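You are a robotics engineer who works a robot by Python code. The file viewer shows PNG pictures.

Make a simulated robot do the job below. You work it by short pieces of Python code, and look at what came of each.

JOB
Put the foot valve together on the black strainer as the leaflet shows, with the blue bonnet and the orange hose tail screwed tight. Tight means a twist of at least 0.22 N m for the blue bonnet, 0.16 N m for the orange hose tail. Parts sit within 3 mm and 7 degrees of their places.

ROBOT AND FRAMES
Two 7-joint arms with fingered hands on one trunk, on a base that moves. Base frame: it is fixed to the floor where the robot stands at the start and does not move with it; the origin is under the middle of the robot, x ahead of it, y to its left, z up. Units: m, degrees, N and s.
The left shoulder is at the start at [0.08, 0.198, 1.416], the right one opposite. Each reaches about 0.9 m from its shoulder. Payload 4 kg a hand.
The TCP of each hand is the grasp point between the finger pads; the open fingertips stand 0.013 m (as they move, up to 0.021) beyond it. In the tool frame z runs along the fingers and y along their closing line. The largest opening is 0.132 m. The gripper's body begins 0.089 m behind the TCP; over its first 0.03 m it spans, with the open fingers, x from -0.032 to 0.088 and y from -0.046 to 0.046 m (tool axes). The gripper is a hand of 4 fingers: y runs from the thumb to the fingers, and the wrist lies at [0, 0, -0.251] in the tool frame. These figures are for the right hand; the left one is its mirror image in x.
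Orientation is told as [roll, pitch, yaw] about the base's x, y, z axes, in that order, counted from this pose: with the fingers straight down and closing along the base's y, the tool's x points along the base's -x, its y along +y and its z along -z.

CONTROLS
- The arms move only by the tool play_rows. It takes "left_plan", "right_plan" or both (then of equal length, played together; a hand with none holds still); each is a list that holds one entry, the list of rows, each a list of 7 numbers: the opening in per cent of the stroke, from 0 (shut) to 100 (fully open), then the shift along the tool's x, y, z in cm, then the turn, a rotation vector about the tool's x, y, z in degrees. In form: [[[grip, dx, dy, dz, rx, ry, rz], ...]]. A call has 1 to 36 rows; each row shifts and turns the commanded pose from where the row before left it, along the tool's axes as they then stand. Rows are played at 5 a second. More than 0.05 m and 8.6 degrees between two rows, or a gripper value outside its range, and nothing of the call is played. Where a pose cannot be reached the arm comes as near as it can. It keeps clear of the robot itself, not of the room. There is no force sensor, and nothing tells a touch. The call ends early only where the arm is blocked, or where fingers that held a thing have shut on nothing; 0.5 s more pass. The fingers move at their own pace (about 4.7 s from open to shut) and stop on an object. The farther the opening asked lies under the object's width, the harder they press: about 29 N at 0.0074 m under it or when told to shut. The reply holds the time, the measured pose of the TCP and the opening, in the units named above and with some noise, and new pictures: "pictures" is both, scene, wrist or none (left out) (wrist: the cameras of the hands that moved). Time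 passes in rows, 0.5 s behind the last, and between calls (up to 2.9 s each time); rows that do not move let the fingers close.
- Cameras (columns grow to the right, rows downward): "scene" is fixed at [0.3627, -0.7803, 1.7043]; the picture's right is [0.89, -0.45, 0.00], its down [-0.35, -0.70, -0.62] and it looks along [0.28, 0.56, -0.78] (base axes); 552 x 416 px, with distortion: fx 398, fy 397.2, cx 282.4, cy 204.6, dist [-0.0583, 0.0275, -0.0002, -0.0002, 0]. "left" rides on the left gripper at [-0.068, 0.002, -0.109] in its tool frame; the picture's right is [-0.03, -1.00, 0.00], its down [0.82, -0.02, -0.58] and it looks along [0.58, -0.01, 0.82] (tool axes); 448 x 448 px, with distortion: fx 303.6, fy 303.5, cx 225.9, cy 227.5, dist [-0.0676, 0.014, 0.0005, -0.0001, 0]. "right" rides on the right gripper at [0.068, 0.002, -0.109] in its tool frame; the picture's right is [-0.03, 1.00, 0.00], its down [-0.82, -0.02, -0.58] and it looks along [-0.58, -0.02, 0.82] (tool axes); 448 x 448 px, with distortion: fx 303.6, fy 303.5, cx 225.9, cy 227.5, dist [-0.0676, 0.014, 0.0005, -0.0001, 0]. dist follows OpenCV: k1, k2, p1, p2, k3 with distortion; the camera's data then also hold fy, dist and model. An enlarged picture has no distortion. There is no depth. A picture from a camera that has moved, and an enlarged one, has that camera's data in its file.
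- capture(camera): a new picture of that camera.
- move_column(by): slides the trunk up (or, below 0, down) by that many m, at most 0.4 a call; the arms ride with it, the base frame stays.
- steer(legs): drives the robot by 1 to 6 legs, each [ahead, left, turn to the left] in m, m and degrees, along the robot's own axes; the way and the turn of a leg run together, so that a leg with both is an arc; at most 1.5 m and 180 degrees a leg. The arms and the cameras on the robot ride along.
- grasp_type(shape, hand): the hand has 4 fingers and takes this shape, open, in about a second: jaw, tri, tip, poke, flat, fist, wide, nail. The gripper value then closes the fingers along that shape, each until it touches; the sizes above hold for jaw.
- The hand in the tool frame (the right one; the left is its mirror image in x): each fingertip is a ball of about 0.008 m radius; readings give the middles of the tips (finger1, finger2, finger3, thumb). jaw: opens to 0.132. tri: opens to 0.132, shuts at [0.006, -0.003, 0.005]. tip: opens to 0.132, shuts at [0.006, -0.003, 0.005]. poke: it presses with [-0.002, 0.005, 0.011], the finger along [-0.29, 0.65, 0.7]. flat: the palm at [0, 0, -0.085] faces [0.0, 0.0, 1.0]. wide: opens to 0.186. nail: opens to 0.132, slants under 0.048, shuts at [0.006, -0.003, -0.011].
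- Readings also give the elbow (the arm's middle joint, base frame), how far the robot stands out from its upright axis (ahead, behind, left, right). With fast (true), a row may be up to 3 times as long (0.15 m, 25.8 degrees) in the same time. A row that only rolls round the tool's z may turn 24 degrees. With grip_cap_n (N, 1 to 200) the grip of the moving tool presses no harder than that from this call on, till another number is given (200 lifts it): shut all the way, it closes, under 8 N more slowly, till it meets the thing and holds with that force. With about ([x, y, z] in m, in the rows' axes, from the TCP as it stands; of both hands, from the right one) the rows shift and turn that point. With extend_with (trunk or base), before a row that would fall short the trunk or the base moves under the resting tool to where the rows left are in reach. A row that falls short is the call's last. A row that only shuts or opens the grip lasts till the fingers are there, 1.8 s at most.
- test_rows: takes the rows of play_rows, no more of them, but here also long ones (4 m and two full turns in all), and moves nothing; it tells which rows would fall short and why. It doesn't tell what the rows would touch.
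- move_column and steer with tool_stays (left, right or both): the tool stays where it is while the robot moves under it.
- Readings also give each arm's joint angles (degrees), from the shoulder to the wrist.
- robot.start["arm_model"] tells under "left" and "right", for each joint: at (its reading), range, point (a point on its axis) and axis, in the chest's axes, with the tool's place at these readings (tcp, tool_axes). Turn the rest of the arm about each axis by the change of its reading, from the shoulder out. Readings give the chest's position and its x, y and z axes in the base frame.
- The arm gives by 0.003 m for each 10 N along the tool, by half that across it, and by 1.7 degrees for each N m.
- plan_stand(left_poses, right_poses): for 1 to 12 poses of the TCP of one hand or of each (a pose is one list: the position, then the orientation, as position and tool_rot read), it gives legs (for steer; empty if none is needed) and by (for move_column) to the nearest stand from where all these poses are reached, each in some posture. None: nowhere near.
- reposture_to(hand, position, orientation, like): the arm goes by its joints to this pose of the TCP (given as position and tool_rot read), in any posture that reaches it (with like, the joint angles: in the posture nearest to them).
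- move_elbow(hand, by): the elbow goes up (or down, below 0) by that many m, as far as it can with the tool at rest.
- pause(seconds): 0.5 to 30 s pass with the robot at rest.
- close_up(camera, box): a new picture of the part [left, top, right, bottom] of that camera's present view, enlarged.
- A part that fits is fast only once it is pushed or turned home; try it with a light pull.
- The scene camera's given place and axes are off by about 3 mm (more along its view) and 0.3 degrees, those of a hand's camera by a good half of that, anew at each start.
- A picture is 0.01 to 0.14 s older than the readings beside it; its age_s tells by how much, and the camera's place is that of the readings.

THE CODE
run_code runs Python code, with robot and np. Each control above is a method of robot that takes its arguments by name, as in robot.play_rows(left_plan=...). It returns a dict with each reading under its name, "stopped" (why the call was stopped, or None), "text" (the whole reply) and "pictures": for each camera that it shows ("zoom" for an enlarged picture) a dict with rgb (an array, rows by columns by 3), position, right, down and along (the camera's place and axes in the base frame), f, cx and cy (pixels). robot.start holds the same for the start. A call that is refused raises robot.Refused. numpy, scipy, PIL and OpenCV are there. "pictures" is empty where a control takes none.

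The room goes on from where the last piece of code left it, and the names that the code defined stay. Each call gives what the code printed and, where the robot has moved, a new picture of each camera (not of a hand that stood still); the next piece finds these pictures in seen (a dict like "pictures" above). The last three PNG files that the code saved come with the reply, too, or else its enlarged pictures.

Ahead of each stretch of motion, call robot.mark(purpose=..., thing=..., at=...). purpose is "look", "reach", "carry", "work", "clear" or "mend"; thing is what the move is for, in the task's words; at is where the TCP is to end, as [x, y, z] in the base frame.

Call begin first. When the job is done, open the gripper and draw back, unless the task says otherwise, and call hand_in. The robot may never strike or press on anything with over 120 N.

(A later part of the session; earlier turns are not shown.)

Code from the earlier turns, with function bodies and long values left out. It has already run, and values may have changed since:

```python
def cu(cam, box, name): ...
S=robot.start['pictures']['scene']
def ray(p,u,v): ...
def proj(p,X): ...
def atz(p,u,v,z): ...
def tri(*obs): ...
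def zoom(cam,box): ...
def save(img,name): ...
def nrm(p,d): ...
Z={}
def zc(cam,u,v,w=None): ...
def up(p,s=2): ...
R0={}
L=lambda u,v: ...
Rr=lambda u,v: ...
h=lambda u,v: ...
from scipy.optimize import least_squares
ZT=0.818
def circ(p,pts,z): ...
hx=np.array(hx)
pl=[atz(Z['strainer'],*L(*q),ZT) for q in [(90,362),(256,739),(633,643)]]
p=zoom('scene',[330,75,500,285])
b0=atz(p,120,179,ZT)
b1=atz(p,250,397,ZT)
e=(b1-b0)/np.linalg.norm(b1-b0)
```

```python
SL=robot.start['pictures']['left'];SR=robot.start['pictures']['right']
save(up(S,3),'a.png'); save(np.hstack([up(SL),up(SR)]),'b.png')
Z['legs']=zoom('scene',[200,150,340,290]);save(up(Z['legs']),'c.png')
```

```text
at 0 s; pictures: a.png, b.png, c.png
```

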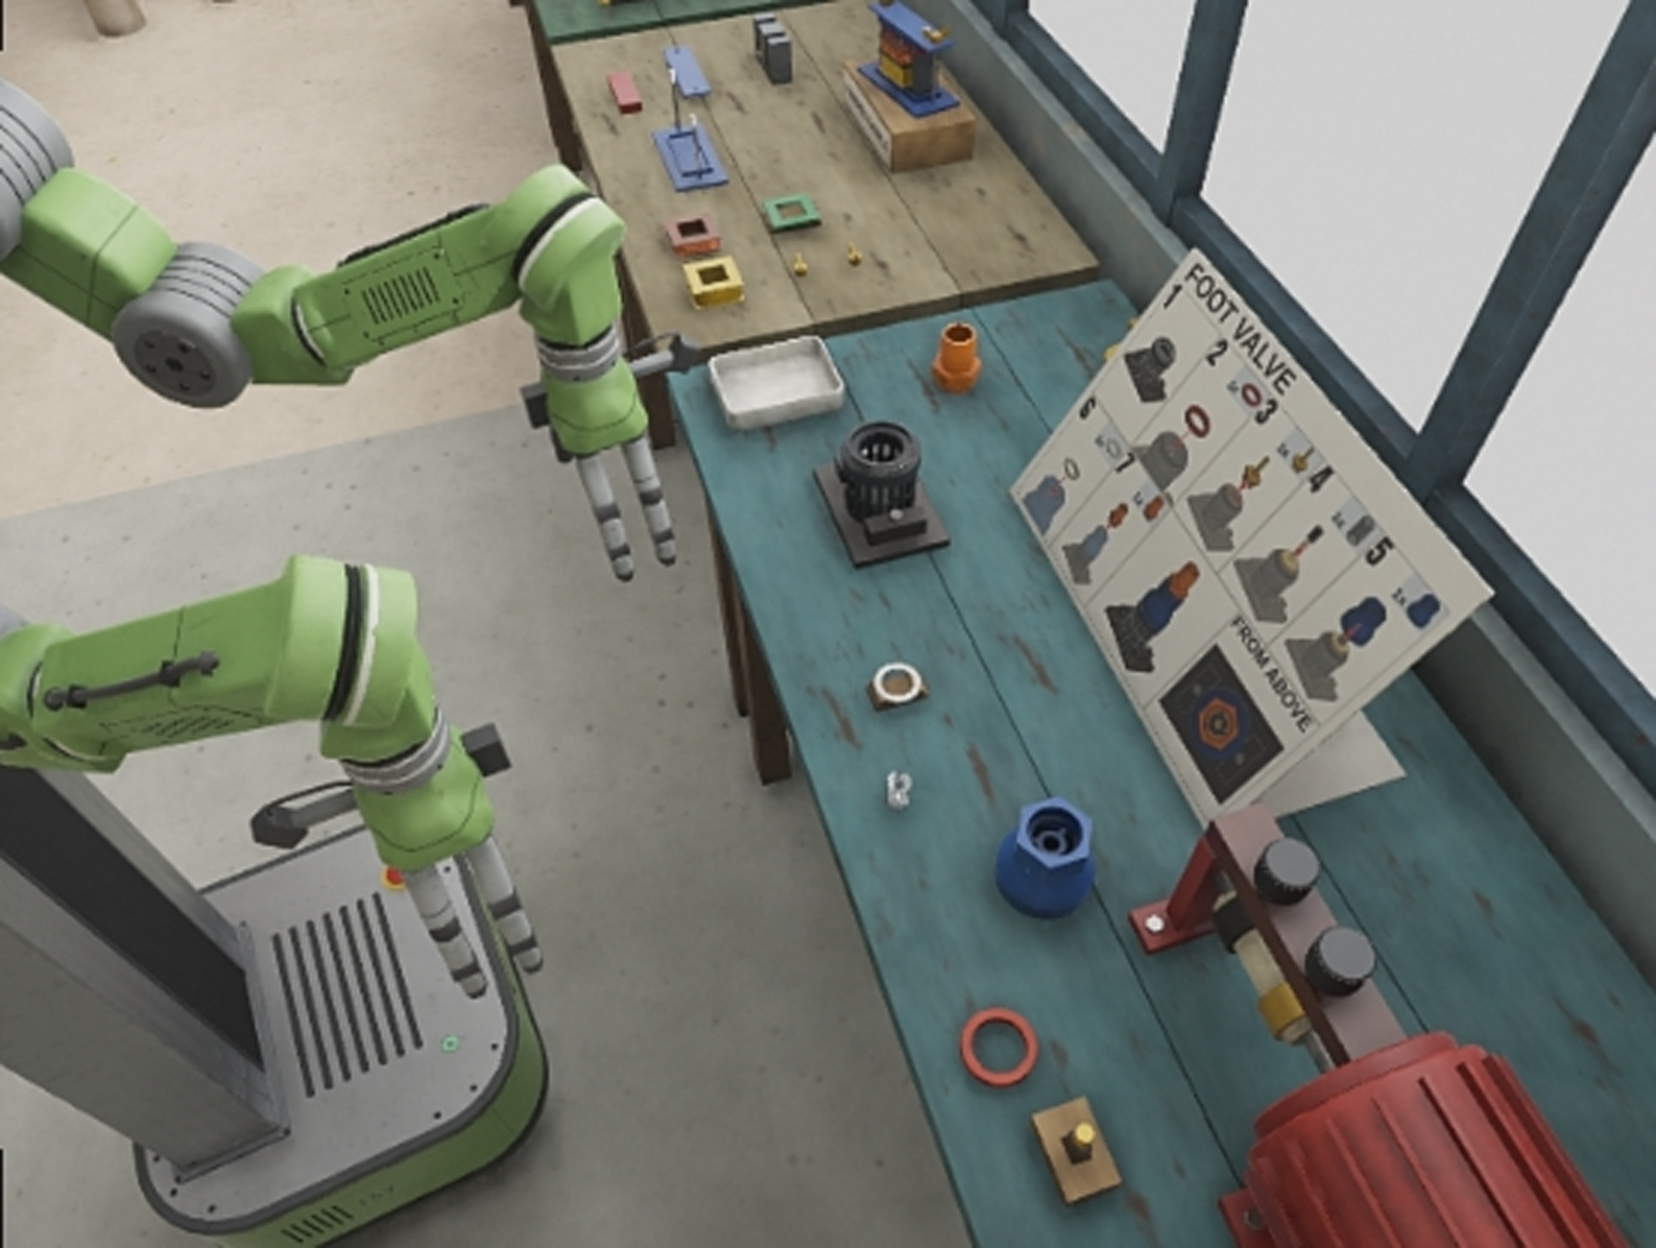

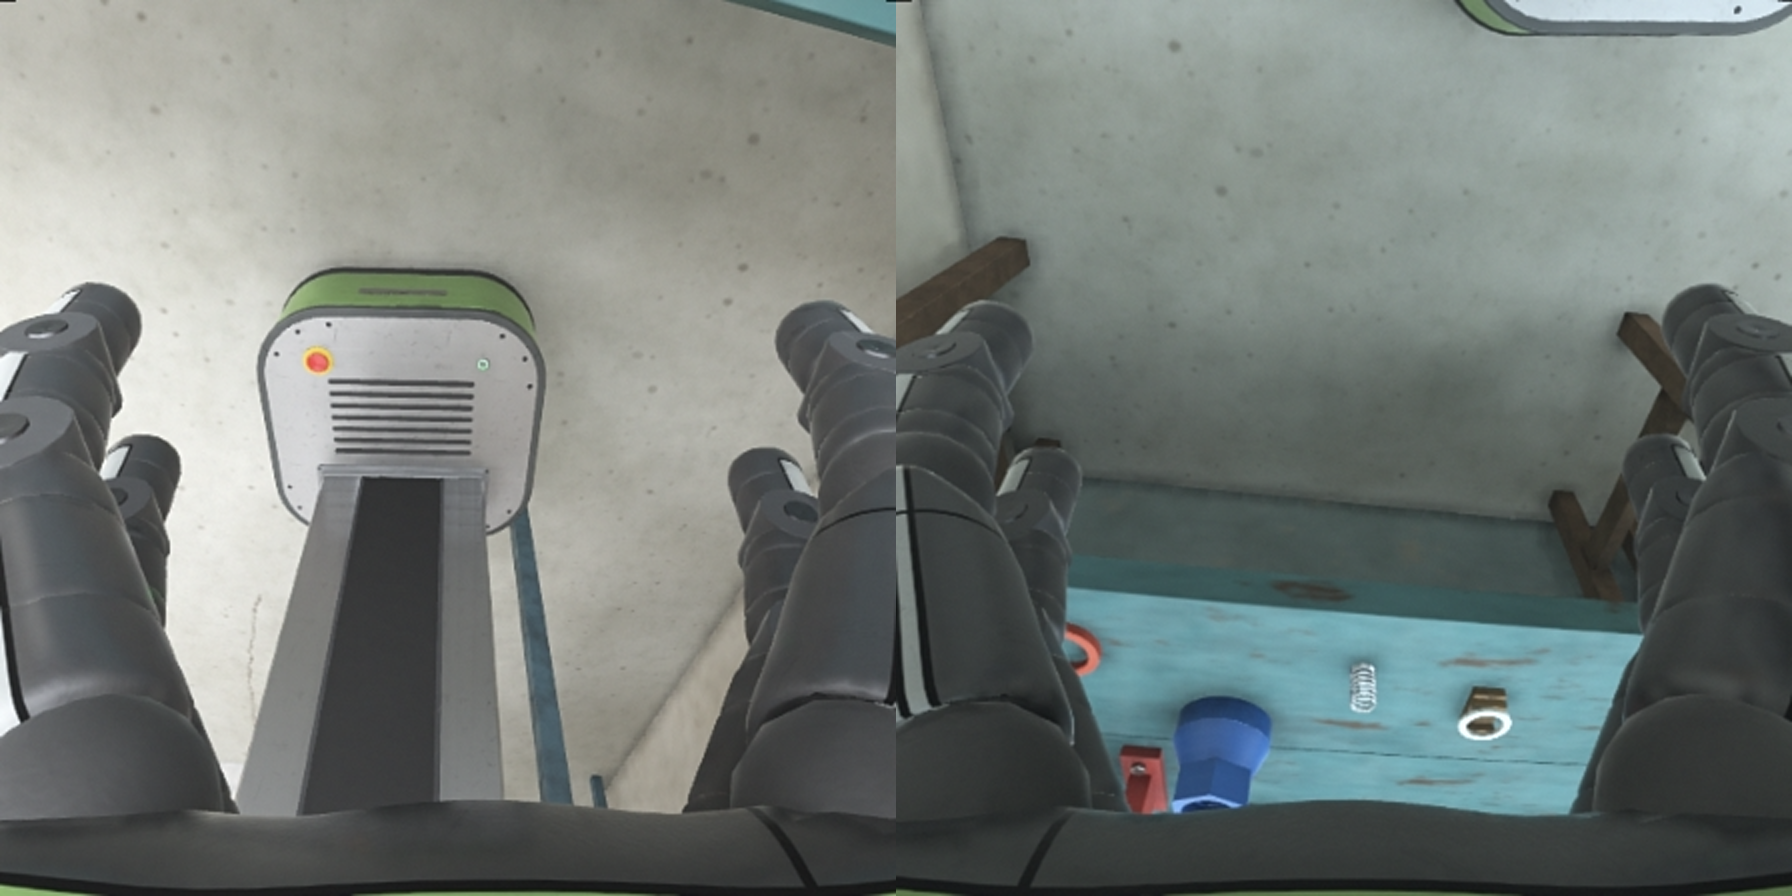

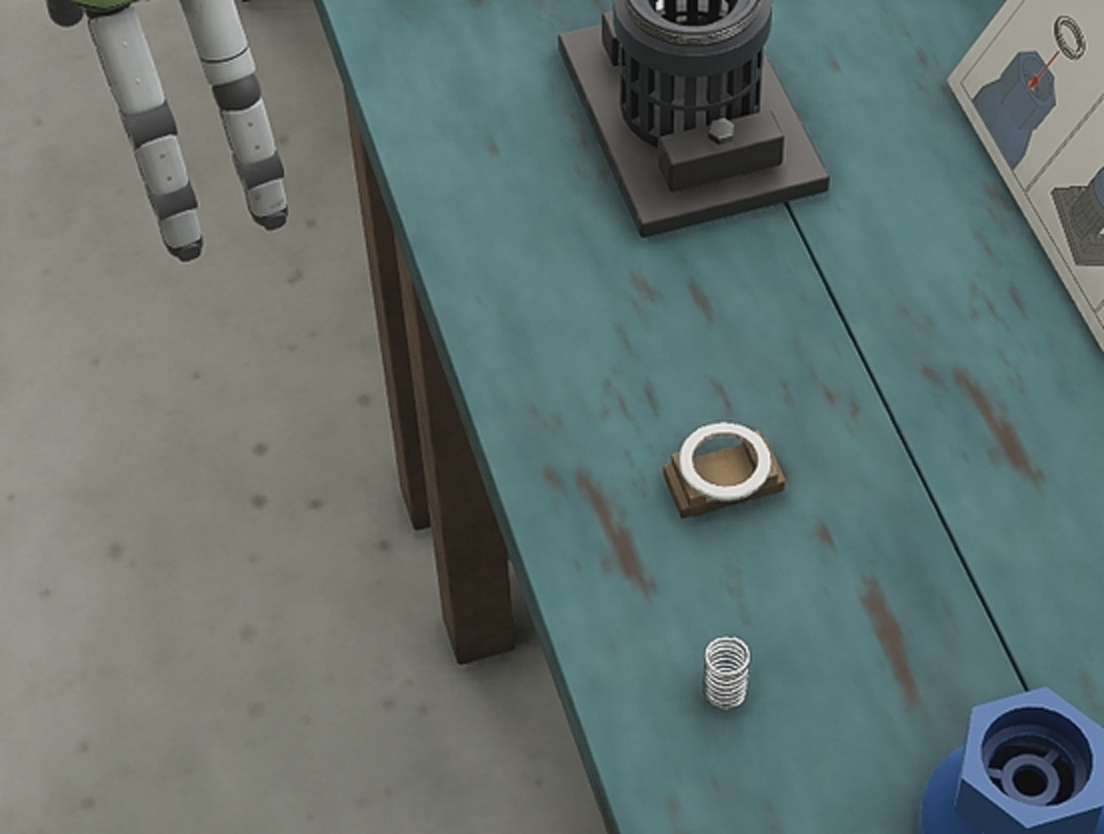

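```python
print('leg L',atz(Z['legs'],*h(459,663),0),atz(SR,*h(1618-896,335),0),'leg R',atz(SR,*h(1026-896,238),0),'wall',atz(SR,*h(1300-896,497),0))
print('base front',atz(SL,*h(400,268),0.02),'col',tri((SL,*h(488,468)),(S,291/3,1133/3)),tri((SL,*h(318,466)),(S,246/3,922/3)))
print('pump foot',atz(S,1146/3,954/3,ZT),atz(S,1130/3,918/3,ZT))
for z in [0.9,0.93,0.96,1.0]: print('post top',atz(S,1210/3,826/3,z), 'motor',atz(S,1256/3,1130/3,z))
from scipy.spatial.transform import Rotation as Rot
AM=robot.start['arm_model']
R_0=np.diag([-1.,1,-1])
def Rt(rpy): return Rot.from_euler('xyz',rpy,degrees=True).as_matrix()@R_0
def fk(hand,q,pts=False):
    m=AM[hand]; R=np.eye(3); t=np.zeros(3); P=[]
    for i in range(7):
        a=np.array(m['axis'][i]);a=a/np.linalg.norm(a); p=np.array(m['point'][i])
        P.append(R@p+t)
        Ri=Rot.from_rotvec(a*np.radians(q[i]-m['at'][i])).as_matrix()
        t=R@(p-Ri@p)+t; R=R@Ri
    if pts: return np.array(P)
    return R@np.array(m['tcp'])+t, R@np.array(m['tool_axes']).T
def ik(hand,p,rpy,base,q0=None):
    Rb=Rot.from_euler('z',base[2],degrees=True).as_matrix(); c=np.array([base[0],base[1],base[3]])
    pl=Rb.T@(np.array(p)-c); Rl=Rb.T@Rt(rpy)
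    m=AM[hand]; rg=np.array(m['range']); q0=np.array(m['at'] if q0 is None else q0,float)
    q0=np.clip(q0,rg[:,0]+1.01,rg[:,1]-1.01)
    def f(q):
        a,b=fk(hand,q); return np.r_[(a-pl)*1000,Rot.from_matrix(b@Rl.T).as_rotvec()*200,(q-q0)*0.003]
    s=least_squares(f,q0,bounds=(rg[:,0]+1,rg[:,1]-1))
    return np.round(s.x),round(float(np.linalg.norm(s.fun[:6])),1)
RP=[[0.594,-0.5676,0.831,0,0,0],[0.627,-0.348,0.845,0,0,0],[0.77,-0.042,0.92,0,0,0],[0.77,-0.042,1.06,0,0,0],[0.699,-0.462,0.88,0,0,0]]
LP=[[1.12,0.03,0.875,0,0,0],[0.937,0.096,0.86,0,0,0],[0.77,-0.042,0.95,0,0,0],[0.77,-0.042,1.05,0,0,0]]
r=robot.plan_stand(left_poses=LP,right_poses=RP);print(r['text'] if r else r)
for base in [(0.42,-0.15,-10,1.4176),(0.42,-0.12,-20,1.4176),(0.45,-0.14,-15,1.38)]:
    print(base)
    for P in RP: print('R',P,ik('right',P[:3],P[3:],base))
    for P in LP: print('L',P,ik('left',P[:3],P[3:],base))
```

```text
leg L [0.6863 0.1752 0.    ] [0.7283 0.1686 0.    ] leg R [ 0.5084 -0.9378  0.    ] wall [ 1.1201 -0.4851  0.    ]
base front [0.2143 0.0164 0.02  ] col (array([-0.0534, -0.148 ,  0.2513]), [0.0032, 0.0032]) (array([-0.0533,  0.1449,  0.2563]), [0.003, 0.003])
pump foot [ 0.735  -0.5567  0.818 ] [ 0.7411 -0.5261  0.818 ]
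post top [ 0.8035 -0.5154  0.9   ] motor [ 0.6946 -0.7094  0.9   ]
post top [ 0.7871 -0.5253  0.93  ] motor [ 0.6822 -0.712   0.93  ]
post top [ 0.7706 -0.5352  0.96  ] motor [ 0.6698 -0.7147  0.96  ]
post top [ 0.7487 -0.5484  1.    ] motor [ 0.6533 -0.7182  1.    ]
legs: None
by: None
(0.42, -0.15, -10, 1.4176)
R [0.594, -0.5676, 0.831, 0, 0, 0] (array([ 48., -34.,  34.,  92., 143., 112.,  -5.]), 0.0)
R [0.627, -0.348, 0.845, 0, 0, 0] (array([-13., -47.,  29., 108., 144., 110.,  58.]), 0.0)
R [0.77, -0.042, 0.92, 0, 0, 0] (array([-56.,   6.,  25.,  74., 130., 134.,  86.]), 0.0)
R [0.77, -0.042, 1.06, 0, 0, 0] (array([-56.,  -4.,  66.,  56., 107., 163.,  62.]), 0.0)
R [0.699, -0.462, 0.88, 0, 0, 0] (array([ 14., -33.,  35.,  99., 135., 126.,  21.]), 0.0)
L [1.12, 0.03, 0.875, 0, 0, 0] (array([  10.,   64.,  -12.,   19.,  156.,   82., -113.]), 5.8)
L [0.937, 0.096, 0.86, 0, 0, 0] (array([  19.,   14.,   -4.,   91.,  136.,  125., -143.]), 0.0)
L [0.77, -0.042, 0.95, 0, 0, 0] (array([  -7.,  -24.,   22.,  120.,  107.,  162., -145.]), 0.0)
L [0.77, -0.042, 1.05, 0, 0, 0] (array([  -7.,  -58.,   84.,   92.,  107.,  163., -146.]), 0.0)
(0.42, -0.12, -20, 1.4176)
R [0.594, -0.5676, 0.831, 0, 0, 0] (array([ 35., -26.,  33.,  86., 142., 114.,  -2.]), 0.0)
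R [0.627, -0.348, 0.845, 0, 0, 0] (array([-15., -41.,  31., 103., 143., 114.,  48.]), 0.0)
R [0.77, -0.042, 0.92, 0, 0, 0] (array([-60.,   8.,  25.,  72., 131., 133.,  81.]), 0.0)
R [0.77, -0.042, 1.06, 0, 0, 0] (array([-60.,  -1.,  63.,  56., 107., 163.,  57.]), 0.0)
R [0.699, -0.462, 0.88, 0, 0, 0] (array([  6., -25.,  35.,  91., 135., 127.,  19.]), 0.0)
L [1.12, 0.03, 0.875, 0, 0, 0] (array([  19.,   49.,  -11.,   45.,  149.,  101., -120.]), 0.0)
L [0.937, 0.096, 0.86, 0, 0, 0] (array([  28.,    8.,   -4.,   97.,  135.,  127., -144.]), 0.0)
L [0.77, -0.042, 0.95, 0, 0, 0] (array([  -1.,  -26.,   17.,  126.,  108.,  162., -141.]), 0.0)
L [0.77, -0.042, 1.05, 0, 0, 0] (array([  -1.,  -63.,   81.,   99.,  107.,  163., -142.]), 0.0)
(0.45, -0.14, -15, 1.38)
R [0.594, -0.5676, 0.831, 0, 0, 0] (array([ 46., -36.,  38.,  96., 138., 121., -13.]), 0.0)
R [0.627, -0.348, 0.845, 0, 0, 0] (array([-16., -51.,  30., 116., 140., 118.,  51.]), 0.0)
R [0.77, -0.042, 0.92, 0, 0, 0] (array([-61.,   4.,  27.,  81., 120., 149.,  76.]), 0.0)
R [0.77, -0.042, 1.06, 0, 0, 0] (array([-61., -11.,  85.,  44., 107., 163.,  63.]), 0.0)
R [0.699, -0.462, 0.88, 0, 0, 0] (array([ 12., -35.,  39., 104., 128., 137.,  12.]), 0.0)
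L [1.12, 0.03, 0.875, 0, 0, 0] (array([  15.,   42.,   -7.,   61.,  140.,  117., -129.]), 0.0)
L [0.937, 0.096, 0.86, 0, 0, 0] (array([  25.,    5.,    0.,  104.,  126.,  140., -154.]), 0.0)
L [0.77, -0.042, 0.95, 0, 0, 0] (array([  -6.,  -45.,   46.,  117.,  107.,  163., -142.]), 0.0)
L [0.77, -0.042, 1.05, 0, 0, 0] (array([  -6.,  -65.,   76.,  112.,  107.,  163., -142.]), 25.1)
at 0 s; pictures: scene
```

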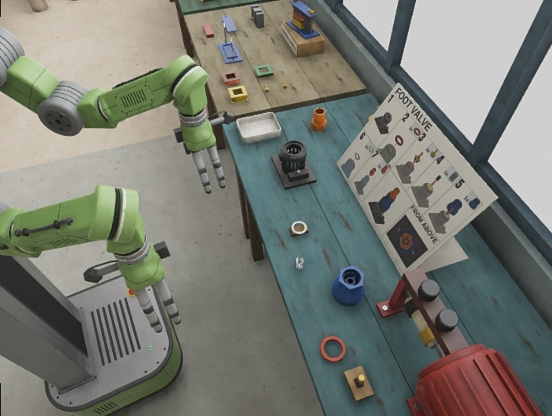

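```python
from scipy.spatial.transform import Slerp
from scipy.interpolate import PchipInterpolator
for i in range(3):
    r=robot.capture(camera='right'); print(r['text'][:300], r['pictures']['right']['position'])
print(r.keys())
base=(0.41,-0.10,-25,1.4176)
for P in RP+[[0.677,-0.252,0.84,0,0,-10],[0.77,-0.042,1.09,0,0,0],[0.699,-0.462,1.0,0,0,0],[0.627,-0.348,0.97,0,0,0]]: print('R',P,ik('right',P[:3],P[3:],base))
for P in LP+[[1.12,0.03,0.95,0,0,0],[0.98,0.15,1.0,0,0,25],[0.77,-0.042,1.08,0,0,0]]: print('L',P,ik('left',P[:3],P[3:],base))
```

```text
taken [ 0.2285 -0.3495  1.0963]
taken [ 0.2285 -0.3495  1.0963]
taken [ 0.2285 -0.3495  1.0963]
dict_keys(['stopped', 'text', 'taken', 'pictures'])
R [0.594, -0.5676, 0.831, 0, 0, 0] (array([ 28., -20.,  32.,  80., 142., 114.,  -0.]), 0.0)
R [0.627, -0.348, 0.845, 0, 0, 0] (array([-16., -36.,  31.,  99., 141., 116.,  42.]), 0.0)
R [0.77, -0.042, 0.92, 0, 0, 0] (array([-61.,  10.,  25.,  69., 132., 131.,  78.]), 0.0)
R [0.77, -0.042, 1.06, 0, 0, 0] (array([-61.,   2.,  60.,  56., 107., 163.,  53.]), 0.0)
R [0.699, -0.462, 0.88, 0, 0, 0] (array([  2., -18.,  35.,  85., 135., 127.,  18.]), 0.0)
R [0.677, -0.252, 0.84, 0, 0, -10] (array([-37., -25.,  29.,  91., 141., 118.,  72.]), 0.0)
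R [0.77, -0.042, 1.09, 0, 0, 0] (array([-61.,   1.,  72.,  45., 107., 163.,  53.]), 0.0)
R [0.699, -0.462, 1.0, 0, 0, 0] (array([  2., -26.,  59.,  84., 108., 161.,  -8.]), 0.0)
R [0.627, -0.348, 0.97, 0, 0, 0] (array([-16., -39.,  44., 112., 113., 156.,  13.]), 0.0)
L [1.12, 0.03, 0.875, 0, 0, 0] (array([  23.,   48.,  -11.,   47.,  148.,  102., -120.]), 0.0)
L [0.937, 0.096, 0.86, 0, 0, 0] (array([  33.,    8.,   -4.,   98.,  134.,  128., -143.]), 0.0)
L [0.77, -0.042, 0.95, 0, 0, 0] (array([   2.,  -26.,   17.,  127.,  107.,  162., -139.]), 0.0)
L [0.77, -0.042, 1.05, 0, 0, 0] (array([   1.,  -63.,   81.,   99.,  107.,  163., -140.]), 0.0)
L [1.12, 0.03, 0.95, 0, 0, 0] (array([  23.,   44.,   -6.,   62.,  136.,  124., -132.]), 0.0)
L [0.98, 0.15, 1.0, 0, 0, 25] (array([  39.,    2.,   38.,   78.,  107.,  163., -152.]), 0.0)
L [0.77, -0.042, 1.08, 0, 0, 0] (array([   1.,  -65.,   84.,  102.,  107.,  163., -140.]), 15.1)
at 0 s; pictures: none, as the robot has not moved
```

```python
def onplane(p,u,v,P0,n):
    o,d=ray(p,u,v); n=np.array(n,float); return o+d*((np.array(P0)-o)@n)/(d@n)
print([atz(SR,*h(u-896,v),0) for u,v in [(1100,479),(1300,497),(1540,521)]])
nW=[0.985,-0.17,0]
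for q in [(277,0),(570,0),(728,185),(620,0),(680,36)]:
    print(q,onplane(Z['pop'],*h(*q),[1.12,-0.485,0],nW))
for q in [(510,762),(496,724),(466,740),(485,775),(252,825),(416,575),(440,710),(492,810)]:
    print(q,onplane(S,q[0]/3,q[1]/3,[0.296,-0.351,0],[0,1,0])-np.array([0.296,-0.351,0.987]))
Z['lh']=zoom('scene',[130,50,270,200]);save(up(Z['lh']),'a.png')
Z['rh']=zoom('scene',[60,180,220,340]);save(up(Z['rh']),'b.png')
Z['w']=zoom('scene',[300,0,480,135]);save(up(Z['w']),'c.png')
```

```text
[array([ 1.0556, -0.9425,  0.    ]), array([ 1.1201, -0.4851,  0.    ]), array([1.2109, 0.0881, 0.    ])]
(277, 0) [1.2659 0.3604 0.7802]
(570, 0) [1.2352 0.1822 0.8925]
(728, 185) [1.2177 0.0811 0.896 ]
(620, 0) [1.2306 0.156  0.909 ]
(680, 36) [1.2247 0.1218 0.9188]
(510, 762) [0.0534 0.     0.0986]
(496, 724) [0.0545 0.     0.1398]
(466, 740) [ 0.0356 -0.      0.1357]
(485, 775) [0.037  0.     0.0955]
(252, 825) [-0.0873  0.      0.1337]
(416, 575) [0.0468 0.     0.2771]
(440, 710) [0.0298 0.     0.1706]
(492, 810) [0.032  0.     0.0565]
at 0 s; pictures: a.png, b.png, c.png
```

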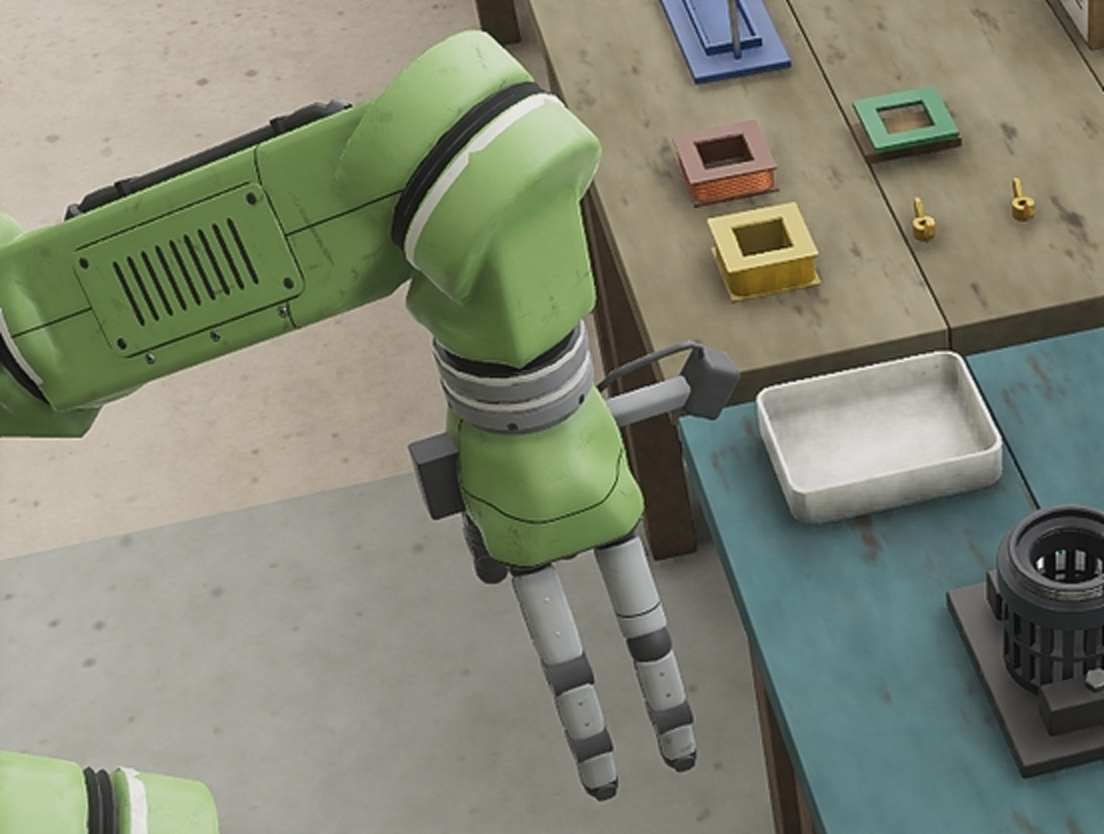

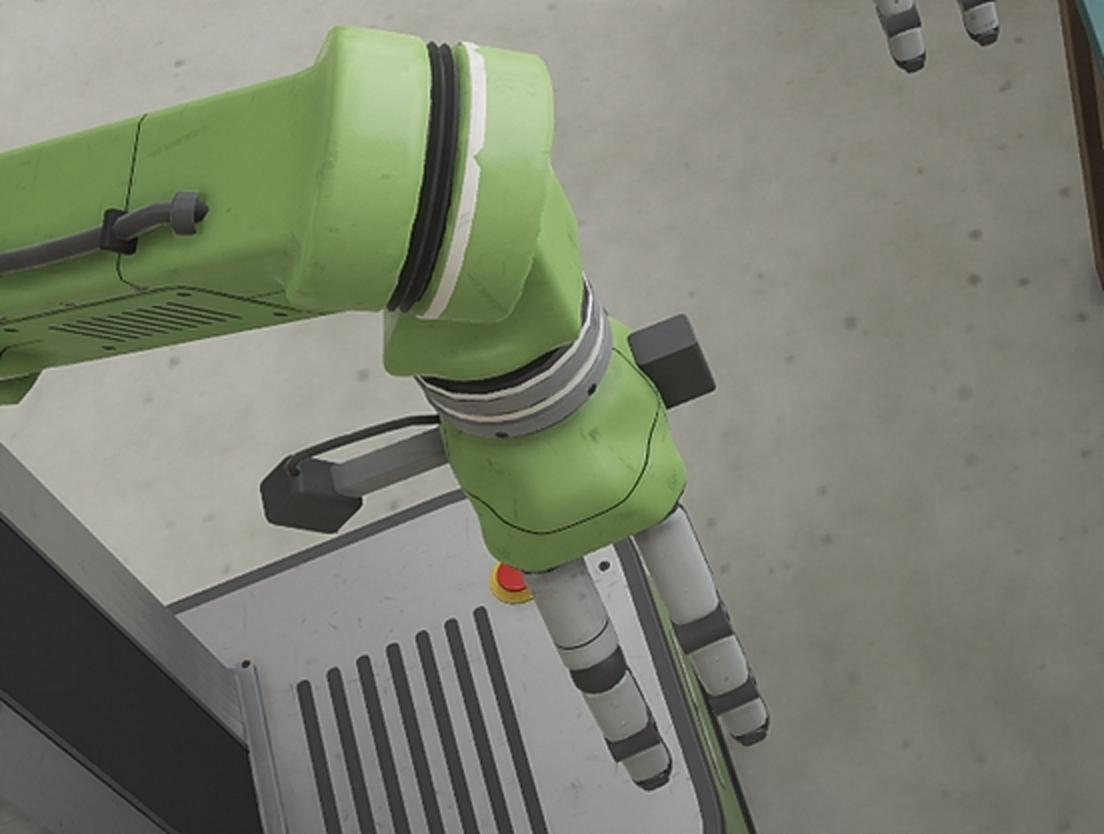

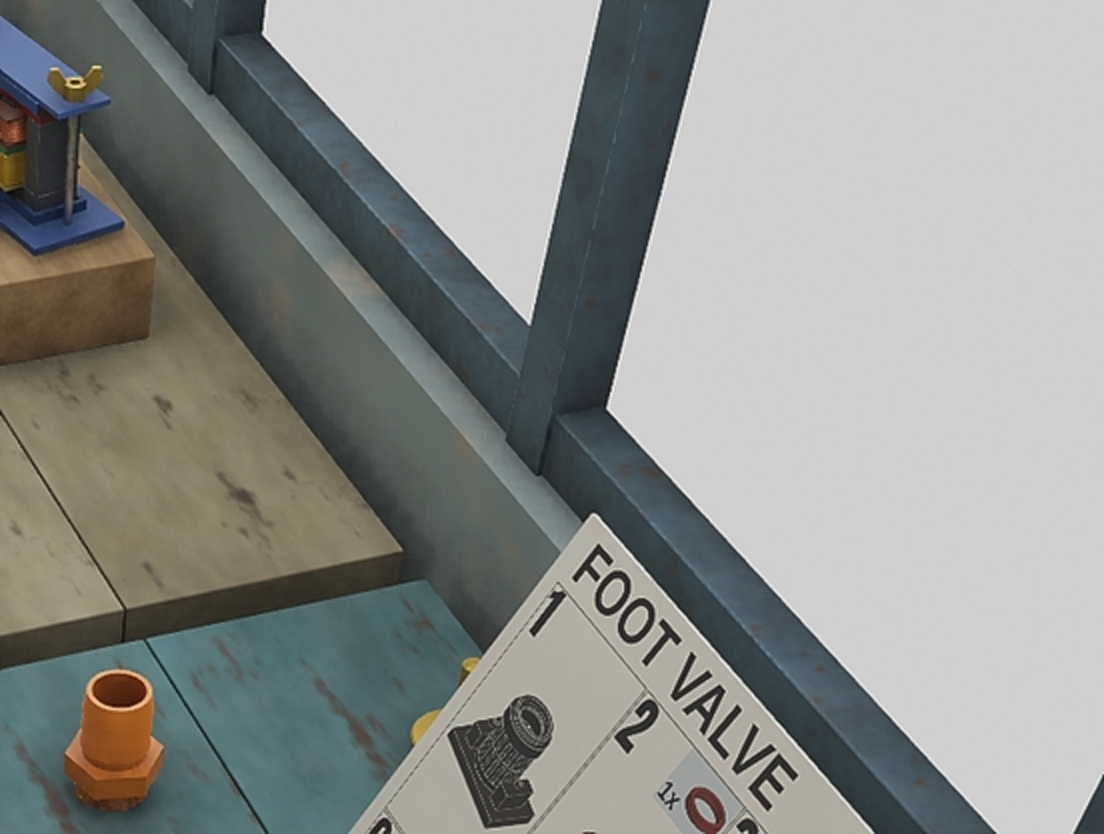

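```python
CMD={'left':[np.array([0.5,-0.07,0.9873]),Rt([0,0,0]),100.],'right':[np.array([0.2962,-0.3506,0.9872]),Rt([0,0,0]),100.]}
LAST=dict(robot.start)
def rpy_of(R): return Rot.from_matrix(R@R_0).as_euler('xyz',degrees=True)
def show(r,hands=('left','right')):
    LAST.update(r)
    print('stopped:',r['stopped'],'t',r.get('clock'))
    for hd in hands:
        print(hd,r[hd+'_position'],r[hd+'_tool_rot'],'gap',r[hd+'_finger_gap'],'q',r[hd+'_joint angles'],'| cmd',CMD[hd][0],np.round(rpy_of(CMD[hd][1]),2))
def path(hand,wps,dyaw=0.,grip=None,v=0.2,w=38.,n=None,yawspan=(0,1),R1=None):
    p0,Rs,g0=CMD[hand]
    P=np.vstack([p0]+[np.array(x,float) for x in wps]); d=np.linalg.norm(np.diff(P,axis=0),axis=1)
    Lg=d.sum()
    s=np.r_[0,np.cumsum(d+1e-9)]; s/=s[-1]
    f=PchipInterpolator(s,P) 
    if n is None: n=int(np.ceil(max(1.35*Lg/(v*0.2),1.35*abs(dyaw)/(w*0.2)/(yawspan[1]-yawspan[0]),1)))
    tt=(np.arange(n)+.5)/n; vel=np.minimum(1,np.minimum(tt,1-tt)/0.25+0.05); ss=np.cumsum(vel)/vel.sum()
    out=[]
    Rend=Rot.from_euler('z',dyaw,degrees=True).as_matrix()@Rs
    ex=np.zeros(3) if R1 is None else Rot.from_matrix(R1@Rend.T).as_rotvec()
    for k,x in enumerate(ss):
        a=np.clip((x-yawspan[0])/(yawspan[1]-yawspan[0]),0,1)
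        g=g0 if grip is None else (grip(x) if callable(grip) else grip)
        out.append((f(min(x,1)),Rot.from_rotvec(ex*a).as_matrix()@Rot.from_euler('z',dyaw*a,degrees=True).as_matrix()@Rs,g))
    return out
def rows_of(hand,poses):
    p,R,_=CMD[hand]; rows=[]
    for q,Q,g in poses:
        rows.append([float(g)]+[float(x) for x in R.T@(q-p)*100]+[float(x) for x in np.degrees(Rot.from_matrix(R.T@Q).as_rotvec())]); p,R=q,Q
    return rows
def play(pl,test=False,**kw):
    n=max(len(x) for x in pl.values())
    pl={k:x+[x[-1]]*(n-len(x)) for k,x in pl.items()}
    if test:
        r=robot.test_rows(**{k+'_plan':[rows_of(k,x[:36])] for k,x in pl.items()}); print(n,r['text']); return r
    for i in range(0,n,36):
        r=robot.play_rows(**{k+'_plan':[rows_of(k,x[i:i+36])] for k,x in pl.items()},**kw)
        for k,x in pl.items(): CMD[k]=list(x[i:i+36][-1])
        if r['stopped']: print(r['text']); break
    show(r,pl.keys()); return r
def G(m): return 100*m/0.132
pl=path('left',[[0.44,0.27,0.99],[0.306,0.551,0.99]],dyaw=-190,v=0.22,w=40)
r=play({'left':pl},test=True)
```

```text
33 left hand would fall short: row 12, 13, 14, 15, 16, 17, 18, 19, 20, 21, 22, 23, 24, 25, 26, 27, 28, 29, 30, 32 (row 12: joint 3, 7 at its end (1 is at the shoulder); short by 0.025 m and 7.0 degrees; another posture of the arm reaches the last pose; with extend_with the robot looks for a place from which the rows are in reach)
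left fingertips at the last pose, as now bent (base frame): [[0.274, 0.481, 0.985], [0.309, 0.475, 0.985], [0.335, 0.621, 0.985], [0.299, 0.627, 0.985]]
at 0 s; pictures: scene
```

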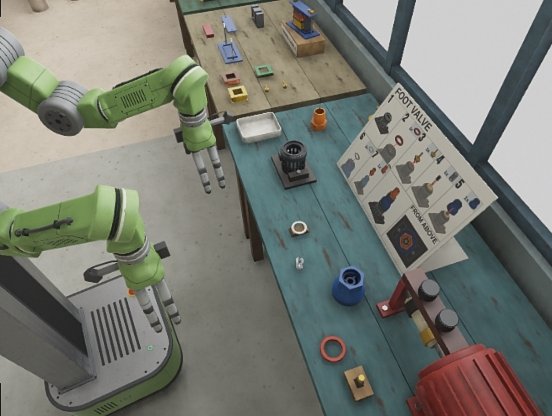

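```python
pl=path('left',[[0.44,0.27,0.99],[0.306,0.551,0.99]],dyaw=170,v=0.22,w=40,grip=G(0.05))
r=play({'left':pl},test=True)
if 'short' not in r['text']:
    robot.mark(purpose='reach',thing='poppet',at=[0.306,0.551,0.99])
    r=play({'left':pl}); print(r['text'])
```

```text
29 every row is in reach
left fingertips at the last pose, as now bent (base frame): [[0.274, 0.482, 0.985], [0.31, 0.475, 0.985], [0.335, 0.621, 0.985], [0.3, 0.627, 0.985]]
stopped: None t 6.8
left [0.3048, 0.5508, 0.9896] [0.2, -0.3, 169.8] gap 0.0496 q [57.4, 3.8, 29.1, 84.7, 106.4, 163.0, -51.1] | cmd [0.306 0.551 0.99 ] [  0.   0. 170.]
clock: 6.8
left_position: [0.3048, 0.5508, 0.9896]
left_tool_rot: [0.2, -0.3, 169.8]
left_finger_gap: 0.0496
left_shape: jaw
left_fingertips: [[-0.0173, 0.0327, 0.0045], [0.0175, 0.0326, 0.0051], [0.0184, -0.0332, 0.0059], [-0.0178, -0.0324, 0.0047]]
left_joint angles: [57.4, 3.8, 29.1, 84.7, 106.4, 163.0, -51.1]
left_elbow: [0.1522, 0.3091, 1.1289]
right_position: [0.2974, -0.3489, 0.9884]
right_tool_rot: [0.0, 0.1, 0.0]
right_finger_gap: 0.1319
right_shape: jaw
right_fingertips: [[0.0183, 0.0737, 0.0049], [-0.018, 0.0742, 0.0042], [-0.018, -0.0743, 0.0051], [0.0171, -0.0738, 0.0047]]
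right_joint angles: [35.1, -39.5, 55.4, 99.8, 113.1, 155.9, -12.0]
right_elbow: [0.0584, -0.1838, 1.1342]
left joints allow a turn about the tool's z of: [150.0, -220.0]
trunk travel left (down, up): [-0.825, 0.015]
robot x, y, heading: [-0.0049, 0.0021, 0.2]
stands out: [0.368, 0.275, 0.624, 0.431]
chest position: [0.0018, 0.0019, 1.4226]
chest axes: [[1.0, 0.0, -0.001], [0.0, 1.0, -0.0008], [0.001, 0.0008, 1.0]]
at 7 s; pictures: scene, left
```

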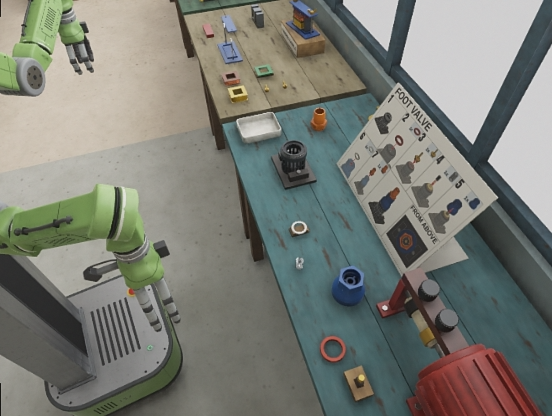

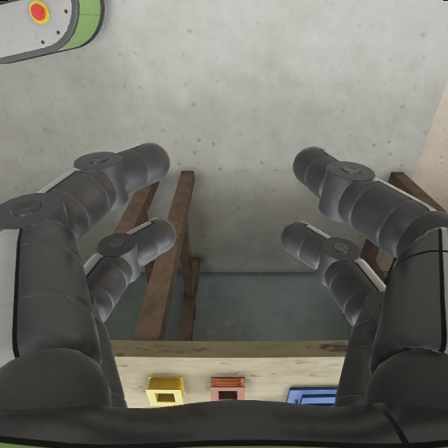

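```python
print(tri((seen['left'],166,397),(seen['scene'],238,91.5)))
X,_=tri((seen['left'],312,389),(seen['scene'],222,53));print(X,_)
pz=zoom('scene',[170,0,390,165])
b=atz(pz,*h(319,304),X[2]); print(b, onplane(pz,*h(309,198),b,[0.3,0.95,0]))
```

```text
(array([0.7621, 0.3736, 0.8417]), [0.0005, 0.0005])
[0.7993 0.6351 0.8374] [0.0085, 0.0085]
[0.8293 0.5886 0.8374] [0.8303 0.5883 0.9262]
at 7 s; pictures: 041_zoom.png
```

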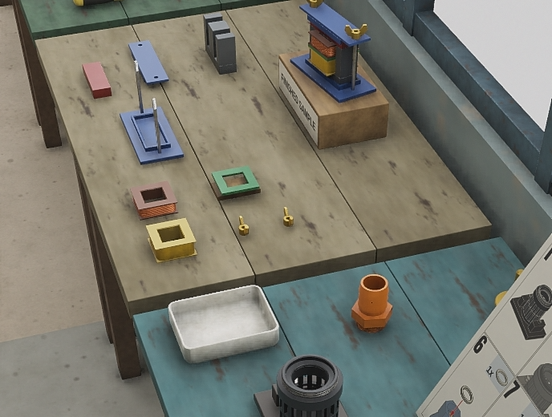

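```python
robot.mark(purpose='reach',thing='red seat ring',at=[0.53,-0.543,0.988])
r=robot.steer(legs=[[0.425,-0.009,-25]]); print(r['text']); LAST.update(r)
```

```text
clock: 10.3
left_position: [0.9205, 0.2659, 0.9892]
left_tool_rot: [0.2, -0.1, 144.4]
left_finger_gap: 0.0496
left_shape: jaw
left_fingertips: [[-0.0173, 0.0327, 0.0045], [0.0175, 0.0326, 0.0051], [0.0184, -0.0332, 0.0059], [-0.0178, -0.0324, 0.0047]]
left_joint angles: [57.6, 3.8, 29.0, 84.9, 106.8, 162.9, -51.0]
left_elbow: [0.6729, 0.1141, 1.1285]
right_position: [0.525, -0.5442, 0.9883]
right_tool_rot: [0.0, 0.1, -25.3]
right_finger_gap: 0.1319
right_shape: jaw
right_fingertips: [[0.0183, 0.0737, 0.0049], [-0.018, 0.0742, 0.0042], [-0.018, -0.0743, 0.0051], [0.0171, -0.0738, 0.0047]]
right_joint angles: [35.1, -39.5, 55.4, 99.8, 113.1, 155.9, -12.0]
right_elbow: [0.3808, -0.292, 1.1393]
trunk travel left (down, up): [-0.828, 0.012]
robot x, y, heading: [0.4039, -0.1005, -25.4]
stands out: [0.368, 0.275, 0.624, 0.432]
chest position: [0.4081, -0.1007, 1.4221]
chest axes: [[0.9032, -0.4291, -0.0017], [0.4291, 0.9032, -0.0007], [0.0019, -0.0001, 1.0]]
at 10 s; pictures: scene, right, left
```

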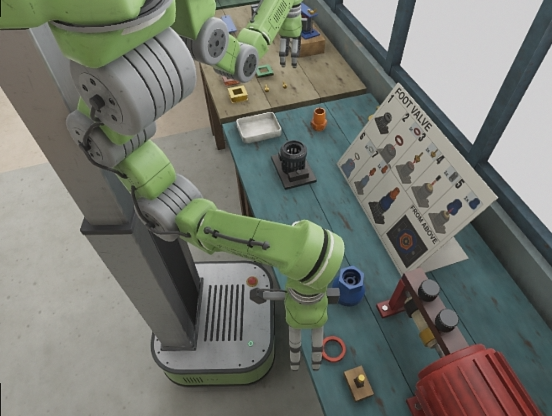

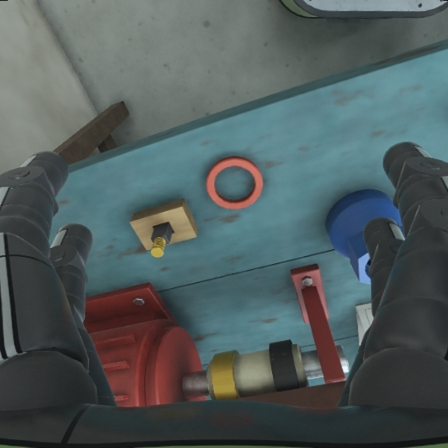

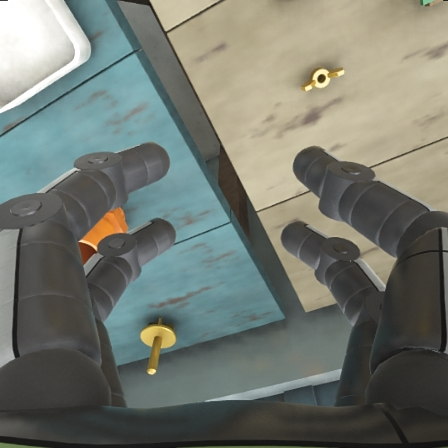

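```python
CMD['left']=[np.array([0.9208,0.2658,0.9897]),Rt([0,0,144.65]),G(0.05)]
CMD['right']=[np.array([0.524,-0.5448,0.9877]),Rt([0,0,-25.35]),100.]
V1=dict(seen)
R1={'ring':zc('right',235,183)}; L1={'pop':zc('left',157,345)}
save(np.hstack([up(R1['ring']),up(L1['pop'])]),'a.png')
print(tri((V1['right'],157,252),(Z['poppet'],*Rr(1128,373))))
```

```text
(array([ 0.6017, -0.6559,  0.8723]), [0.0009, 0.0009])
at 10 s; pictures: a.png
```

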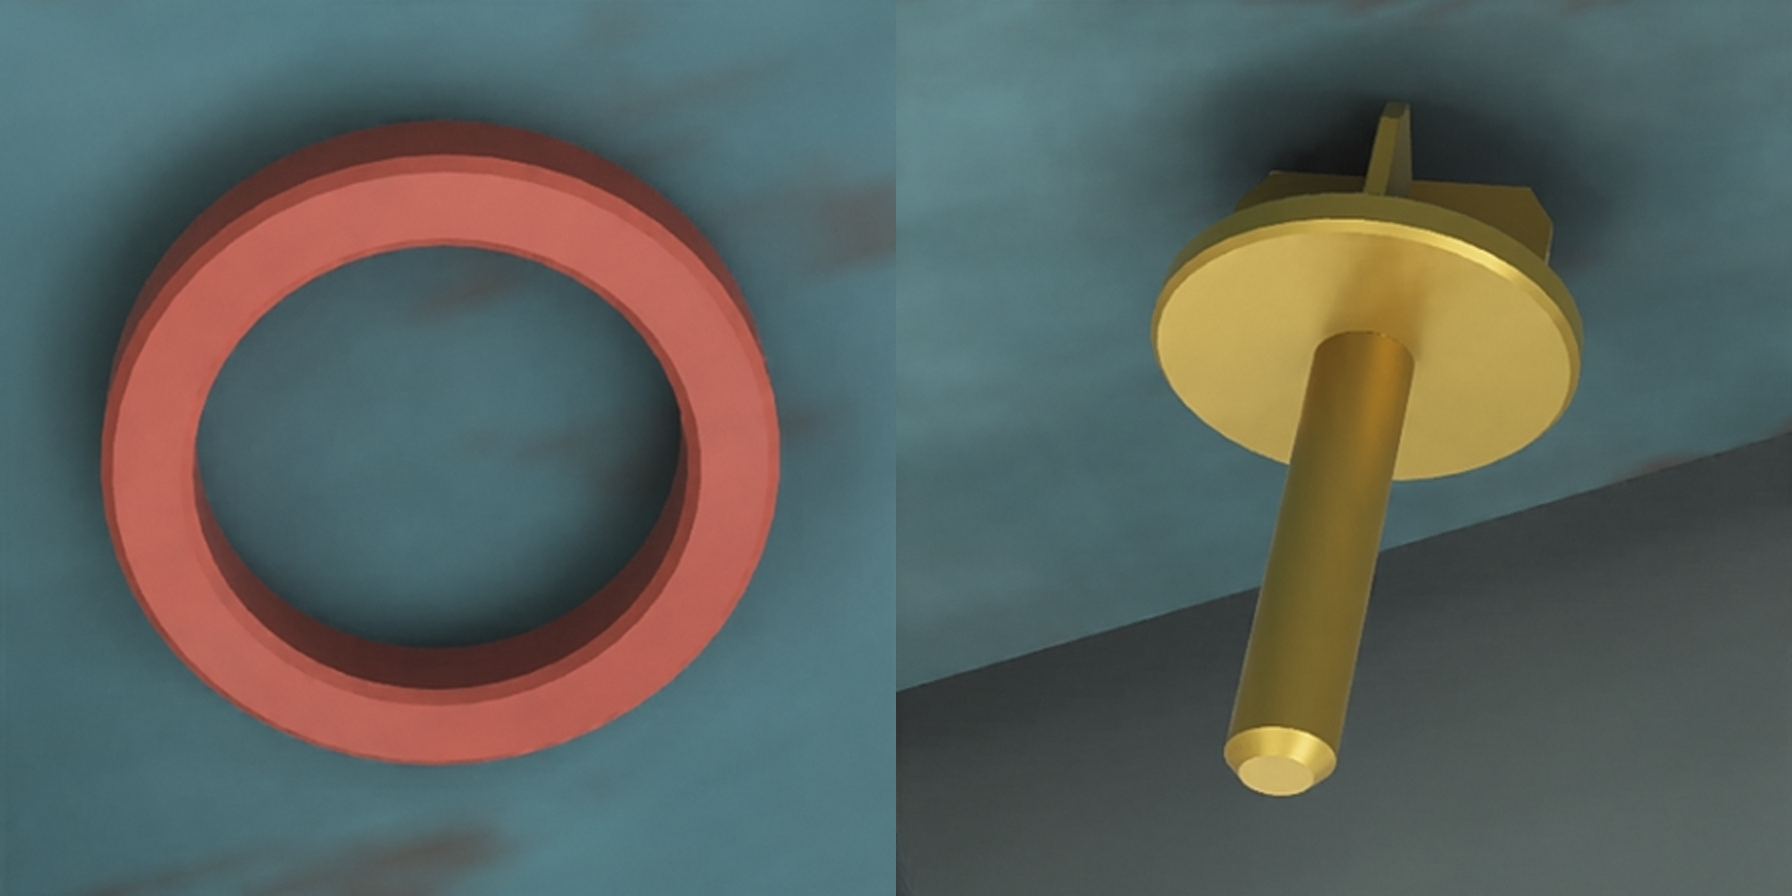

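```python
H_=lambda l,dx=0:[h(u-dx,v) for u,v in l]
for z in [0.823,0.825,0.827,0.829]:
    print(z,'top face outer R',circ(R1['ring'],H_([(113,470),(443,172),(769,460),(440,760)]),z),' S',circ(Z['ring'],[L(*q) for q in [(206,402),(338,262),(493,415),(355,553)]],z))
for z in [0.817,0.819,0.821]:
    print(z,'bottom outer R',circ(R1['ring'],H_([(443,121),(200,216),(690,218),(140,300)]),z))
print('pop top',tri((L1['pop'],*h(1276-896,775)),(Z['pop'],*h(553,403))))
for z in [0.834,0.837,0.84]:
    print('disc',circ(L1['pop'],H_([(1157,330),(1340,234),(1571,370),(1410,480)],896),z))
print('stem',circ(L1['pop'],H_([(1224,752),(1275,727),(1336,762),(1310,786)],896),0.888))
```

```text
0.823 top face outer R (array([ 0.5936, -0.5683,  0.823 ]), np.float64(0.0548), np.float64(0.0001))  S (array([ 0.595 , -0.5668,  0.823 ]), np.float64(0.0545), np.float64(0.0001))
0.825 top face outer R (array([ 0.5926, -0.5679,  0.825 ]), np.float64(0.0544), np.float64(0.0001))  S (array([ 0.5945, -0.5672,  0.825 ]), np.float64(0.0544), np.float64(0.0001))
0.827 top face outer R (array([ 0.5917, -0.5675,  0.827 ]), np.float64(0.054), np.float64(0.0001))  S (array([ 0.594 , -0.5677,  0.827 ]), np.float64(0.0543), np.float64(0.0001))
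0.829 top face outer R (array([ 0.5908, -0.5671,  0.829 ]), np.float64(0.0536), np.float64(0.0))  S (array([ 0.5934, -0.5682,  0.829 ]), np.float64(0.0542), np.float64(0.0001))
0.817 bottom outer R (array([ 0.5927, -0.5678,  0.817 ]), np.float64(0.0564), np.float64(0.0001))
0.819 bottom outer R (array([ 0.5918, -0.5674,  0.819 ]), np.float64(0.056), np.float64(0.0001))
0.821 bottom outer R (array([ 0.5909, -0.567 ,  0.821 ]), np.float64(0.0556), np.float64(0.0001))
pop top (array([1.1128, 0.0197, 0.897 ]), [0.0004, 0.0004])
disc (array([1.1243, 0.0062, 0.834 ]), np.float64(0.0512), np.float64(0.0001))
disc (array([1.1213, 0.0096, 0.837 ]), np.float64(0.0506), np.float64(0.0001))
disc (array([1.1184, 0.013 , 0.84  ]), np.float64(0.0501), np.float64(0.0001))
stem (array([1.1209, 0.0103, 0.888 ]), np.float64(0.0126), np.float64(0.0001))
at 10 s; pictures: none, as the robot has not moved
```

```python
robot.mark(purpose='reach',thing='red seat ring',at=[0.5925,-0.5678,0.831])
pl=path('right',[[0.583,-0.565,0.93],[0.5925,-0.5678,0.865]],dyaw=95.35,grip=G(0.06))
r=play({'right':pl}); print(r['right_fingertips'])
R2=robot.capture(camera='right')['pictures']['right']
u,v=proj(R2,[0.5925,-0.5678,0.825])[0]
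R2z=zc('right',u,v,140); save(up(R2z),'a.png')
```

```text
stopped: None t 14.8
right [0.5917, -0.5653, 0.8656] [0.3, 0.1, 69.7] gap 0.0591 q [26.4, -27.1, 47.2, 74.3, 141.1, 116.1, -70.3] | cmd [ 0.5925 -0.5678  0.865 ] [ 0.  0. 70.]
[[0.0176, 0.0374, 0.0072], [-0.0181, 0.0382, 0.006], [-0.0187, -0.0378, 0.0064], [0.018, -0.037, 0.0042]]
at 15 s; pictures: scene, right, a.png
```

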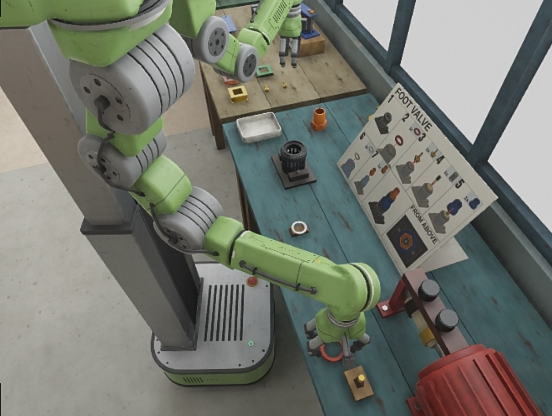

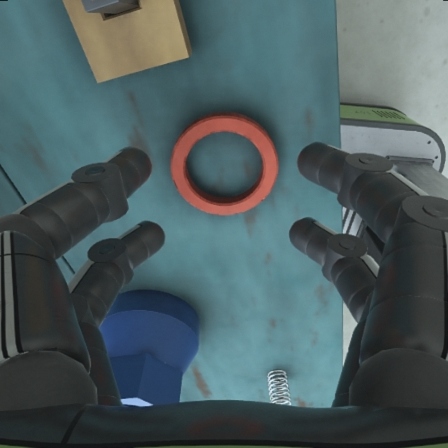

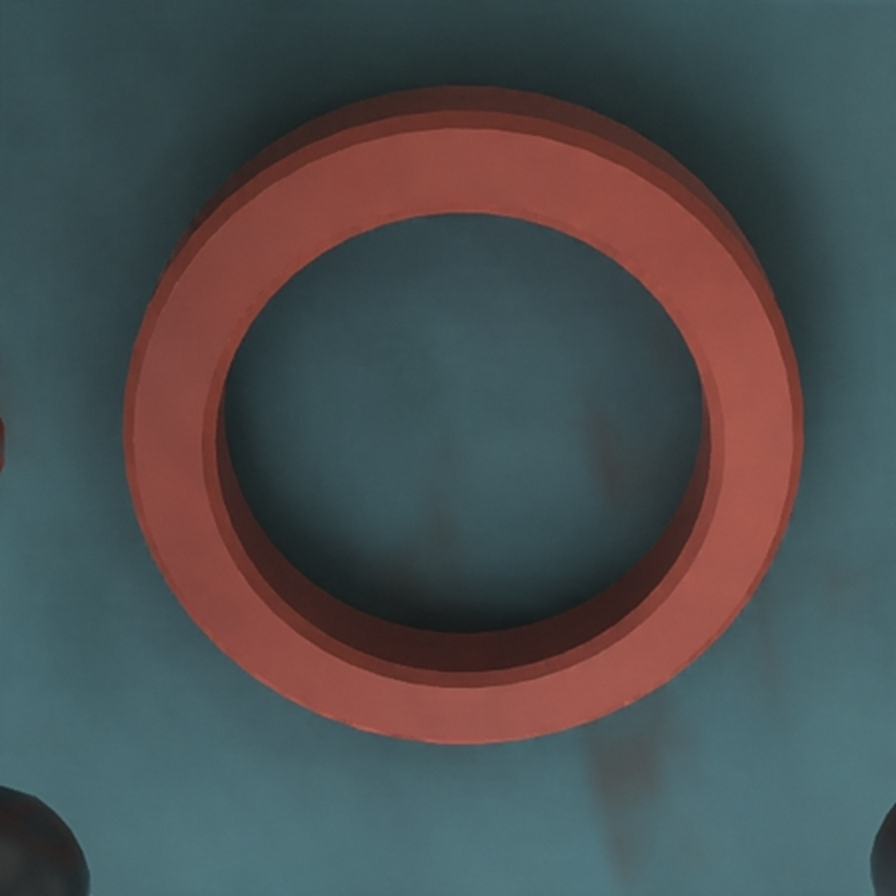

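```python
def TP(hand,r=None):
    r=r or LAST; return np.array(r[hand+'_position']),Rt(r[hand+'_tool_rot'])
p,R=TP('right'); print(R.T@(R2['position']-p),R.T@R2['along'],R.T@R2['right'])
p,R=TP('right',robot.start); print(R.T@(SR['position']-p),R.T@SR['along'],R.T@SR['right'])
for z in [0.823,0.825,0.827]:
    print(z,circ(R2z,H_([(134,440),(463,128),(794,440),(465,744)]),z), circ(R2z,H_([(203,440),(463,212),(724,440),(465,687)]),z))
for z in [0.817,0.818,0.819]:
    print(z,circ(R2z,H_([(465,633),(300,563),(630,566),(232,440),(700,440)]),z))
print(R2z['age_s'])
```

```text
[ 0.0695  0.0017 -0.1085] [-0.5779 -0.0147  0.8159] [-0.027   0.9997 -0.0011]
[ 0.0677  0.0013 -0.1092] [-0.5778 -0.0164  0.816 ] [-0.0265  0.9997  0.0013]
0.823 (array([ 0.5923, -0.5655,  0.823 ]), np.float64(0.0563), np.float64(0.0001)) (array([ 0.5923, -0.5654,  0.823 ]), np.float64(0.0441), np.float64(0.0002))
0.825 (array([ 0.5919, -0.5663,  0.825 ]), np.float64(0.0556), np.float64(0.0001)) (array([ 0.592 , -0.5663,  0.825 ]), np.float64(0.0435), np.float64(0.0002))
0.827 (array([ 0.5916, -0.5672,  0.827 ]), np.float64(0.0548), np.float64(0.0001)) (array([ 0.5917, -0.5671,  0.827 ]), np.float64(0.0429), np.float64(0.0002))
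0.817 (array([ 0.5916, -0.5665,  0.817 ]), np.float64(0.0412), np.float64(0.0002))
0.818 (array([ 0.5915, -0.5669,  0.818 ]), np.float64(0.0409), np.float64(0.0002))
0.819 (array([ 0.5913, -0.5673,  0.819 ]), np.float64(0.0407), np.float64(0.0002))
0.022
at 15 s; pictures: none, as the robot has not moved
```

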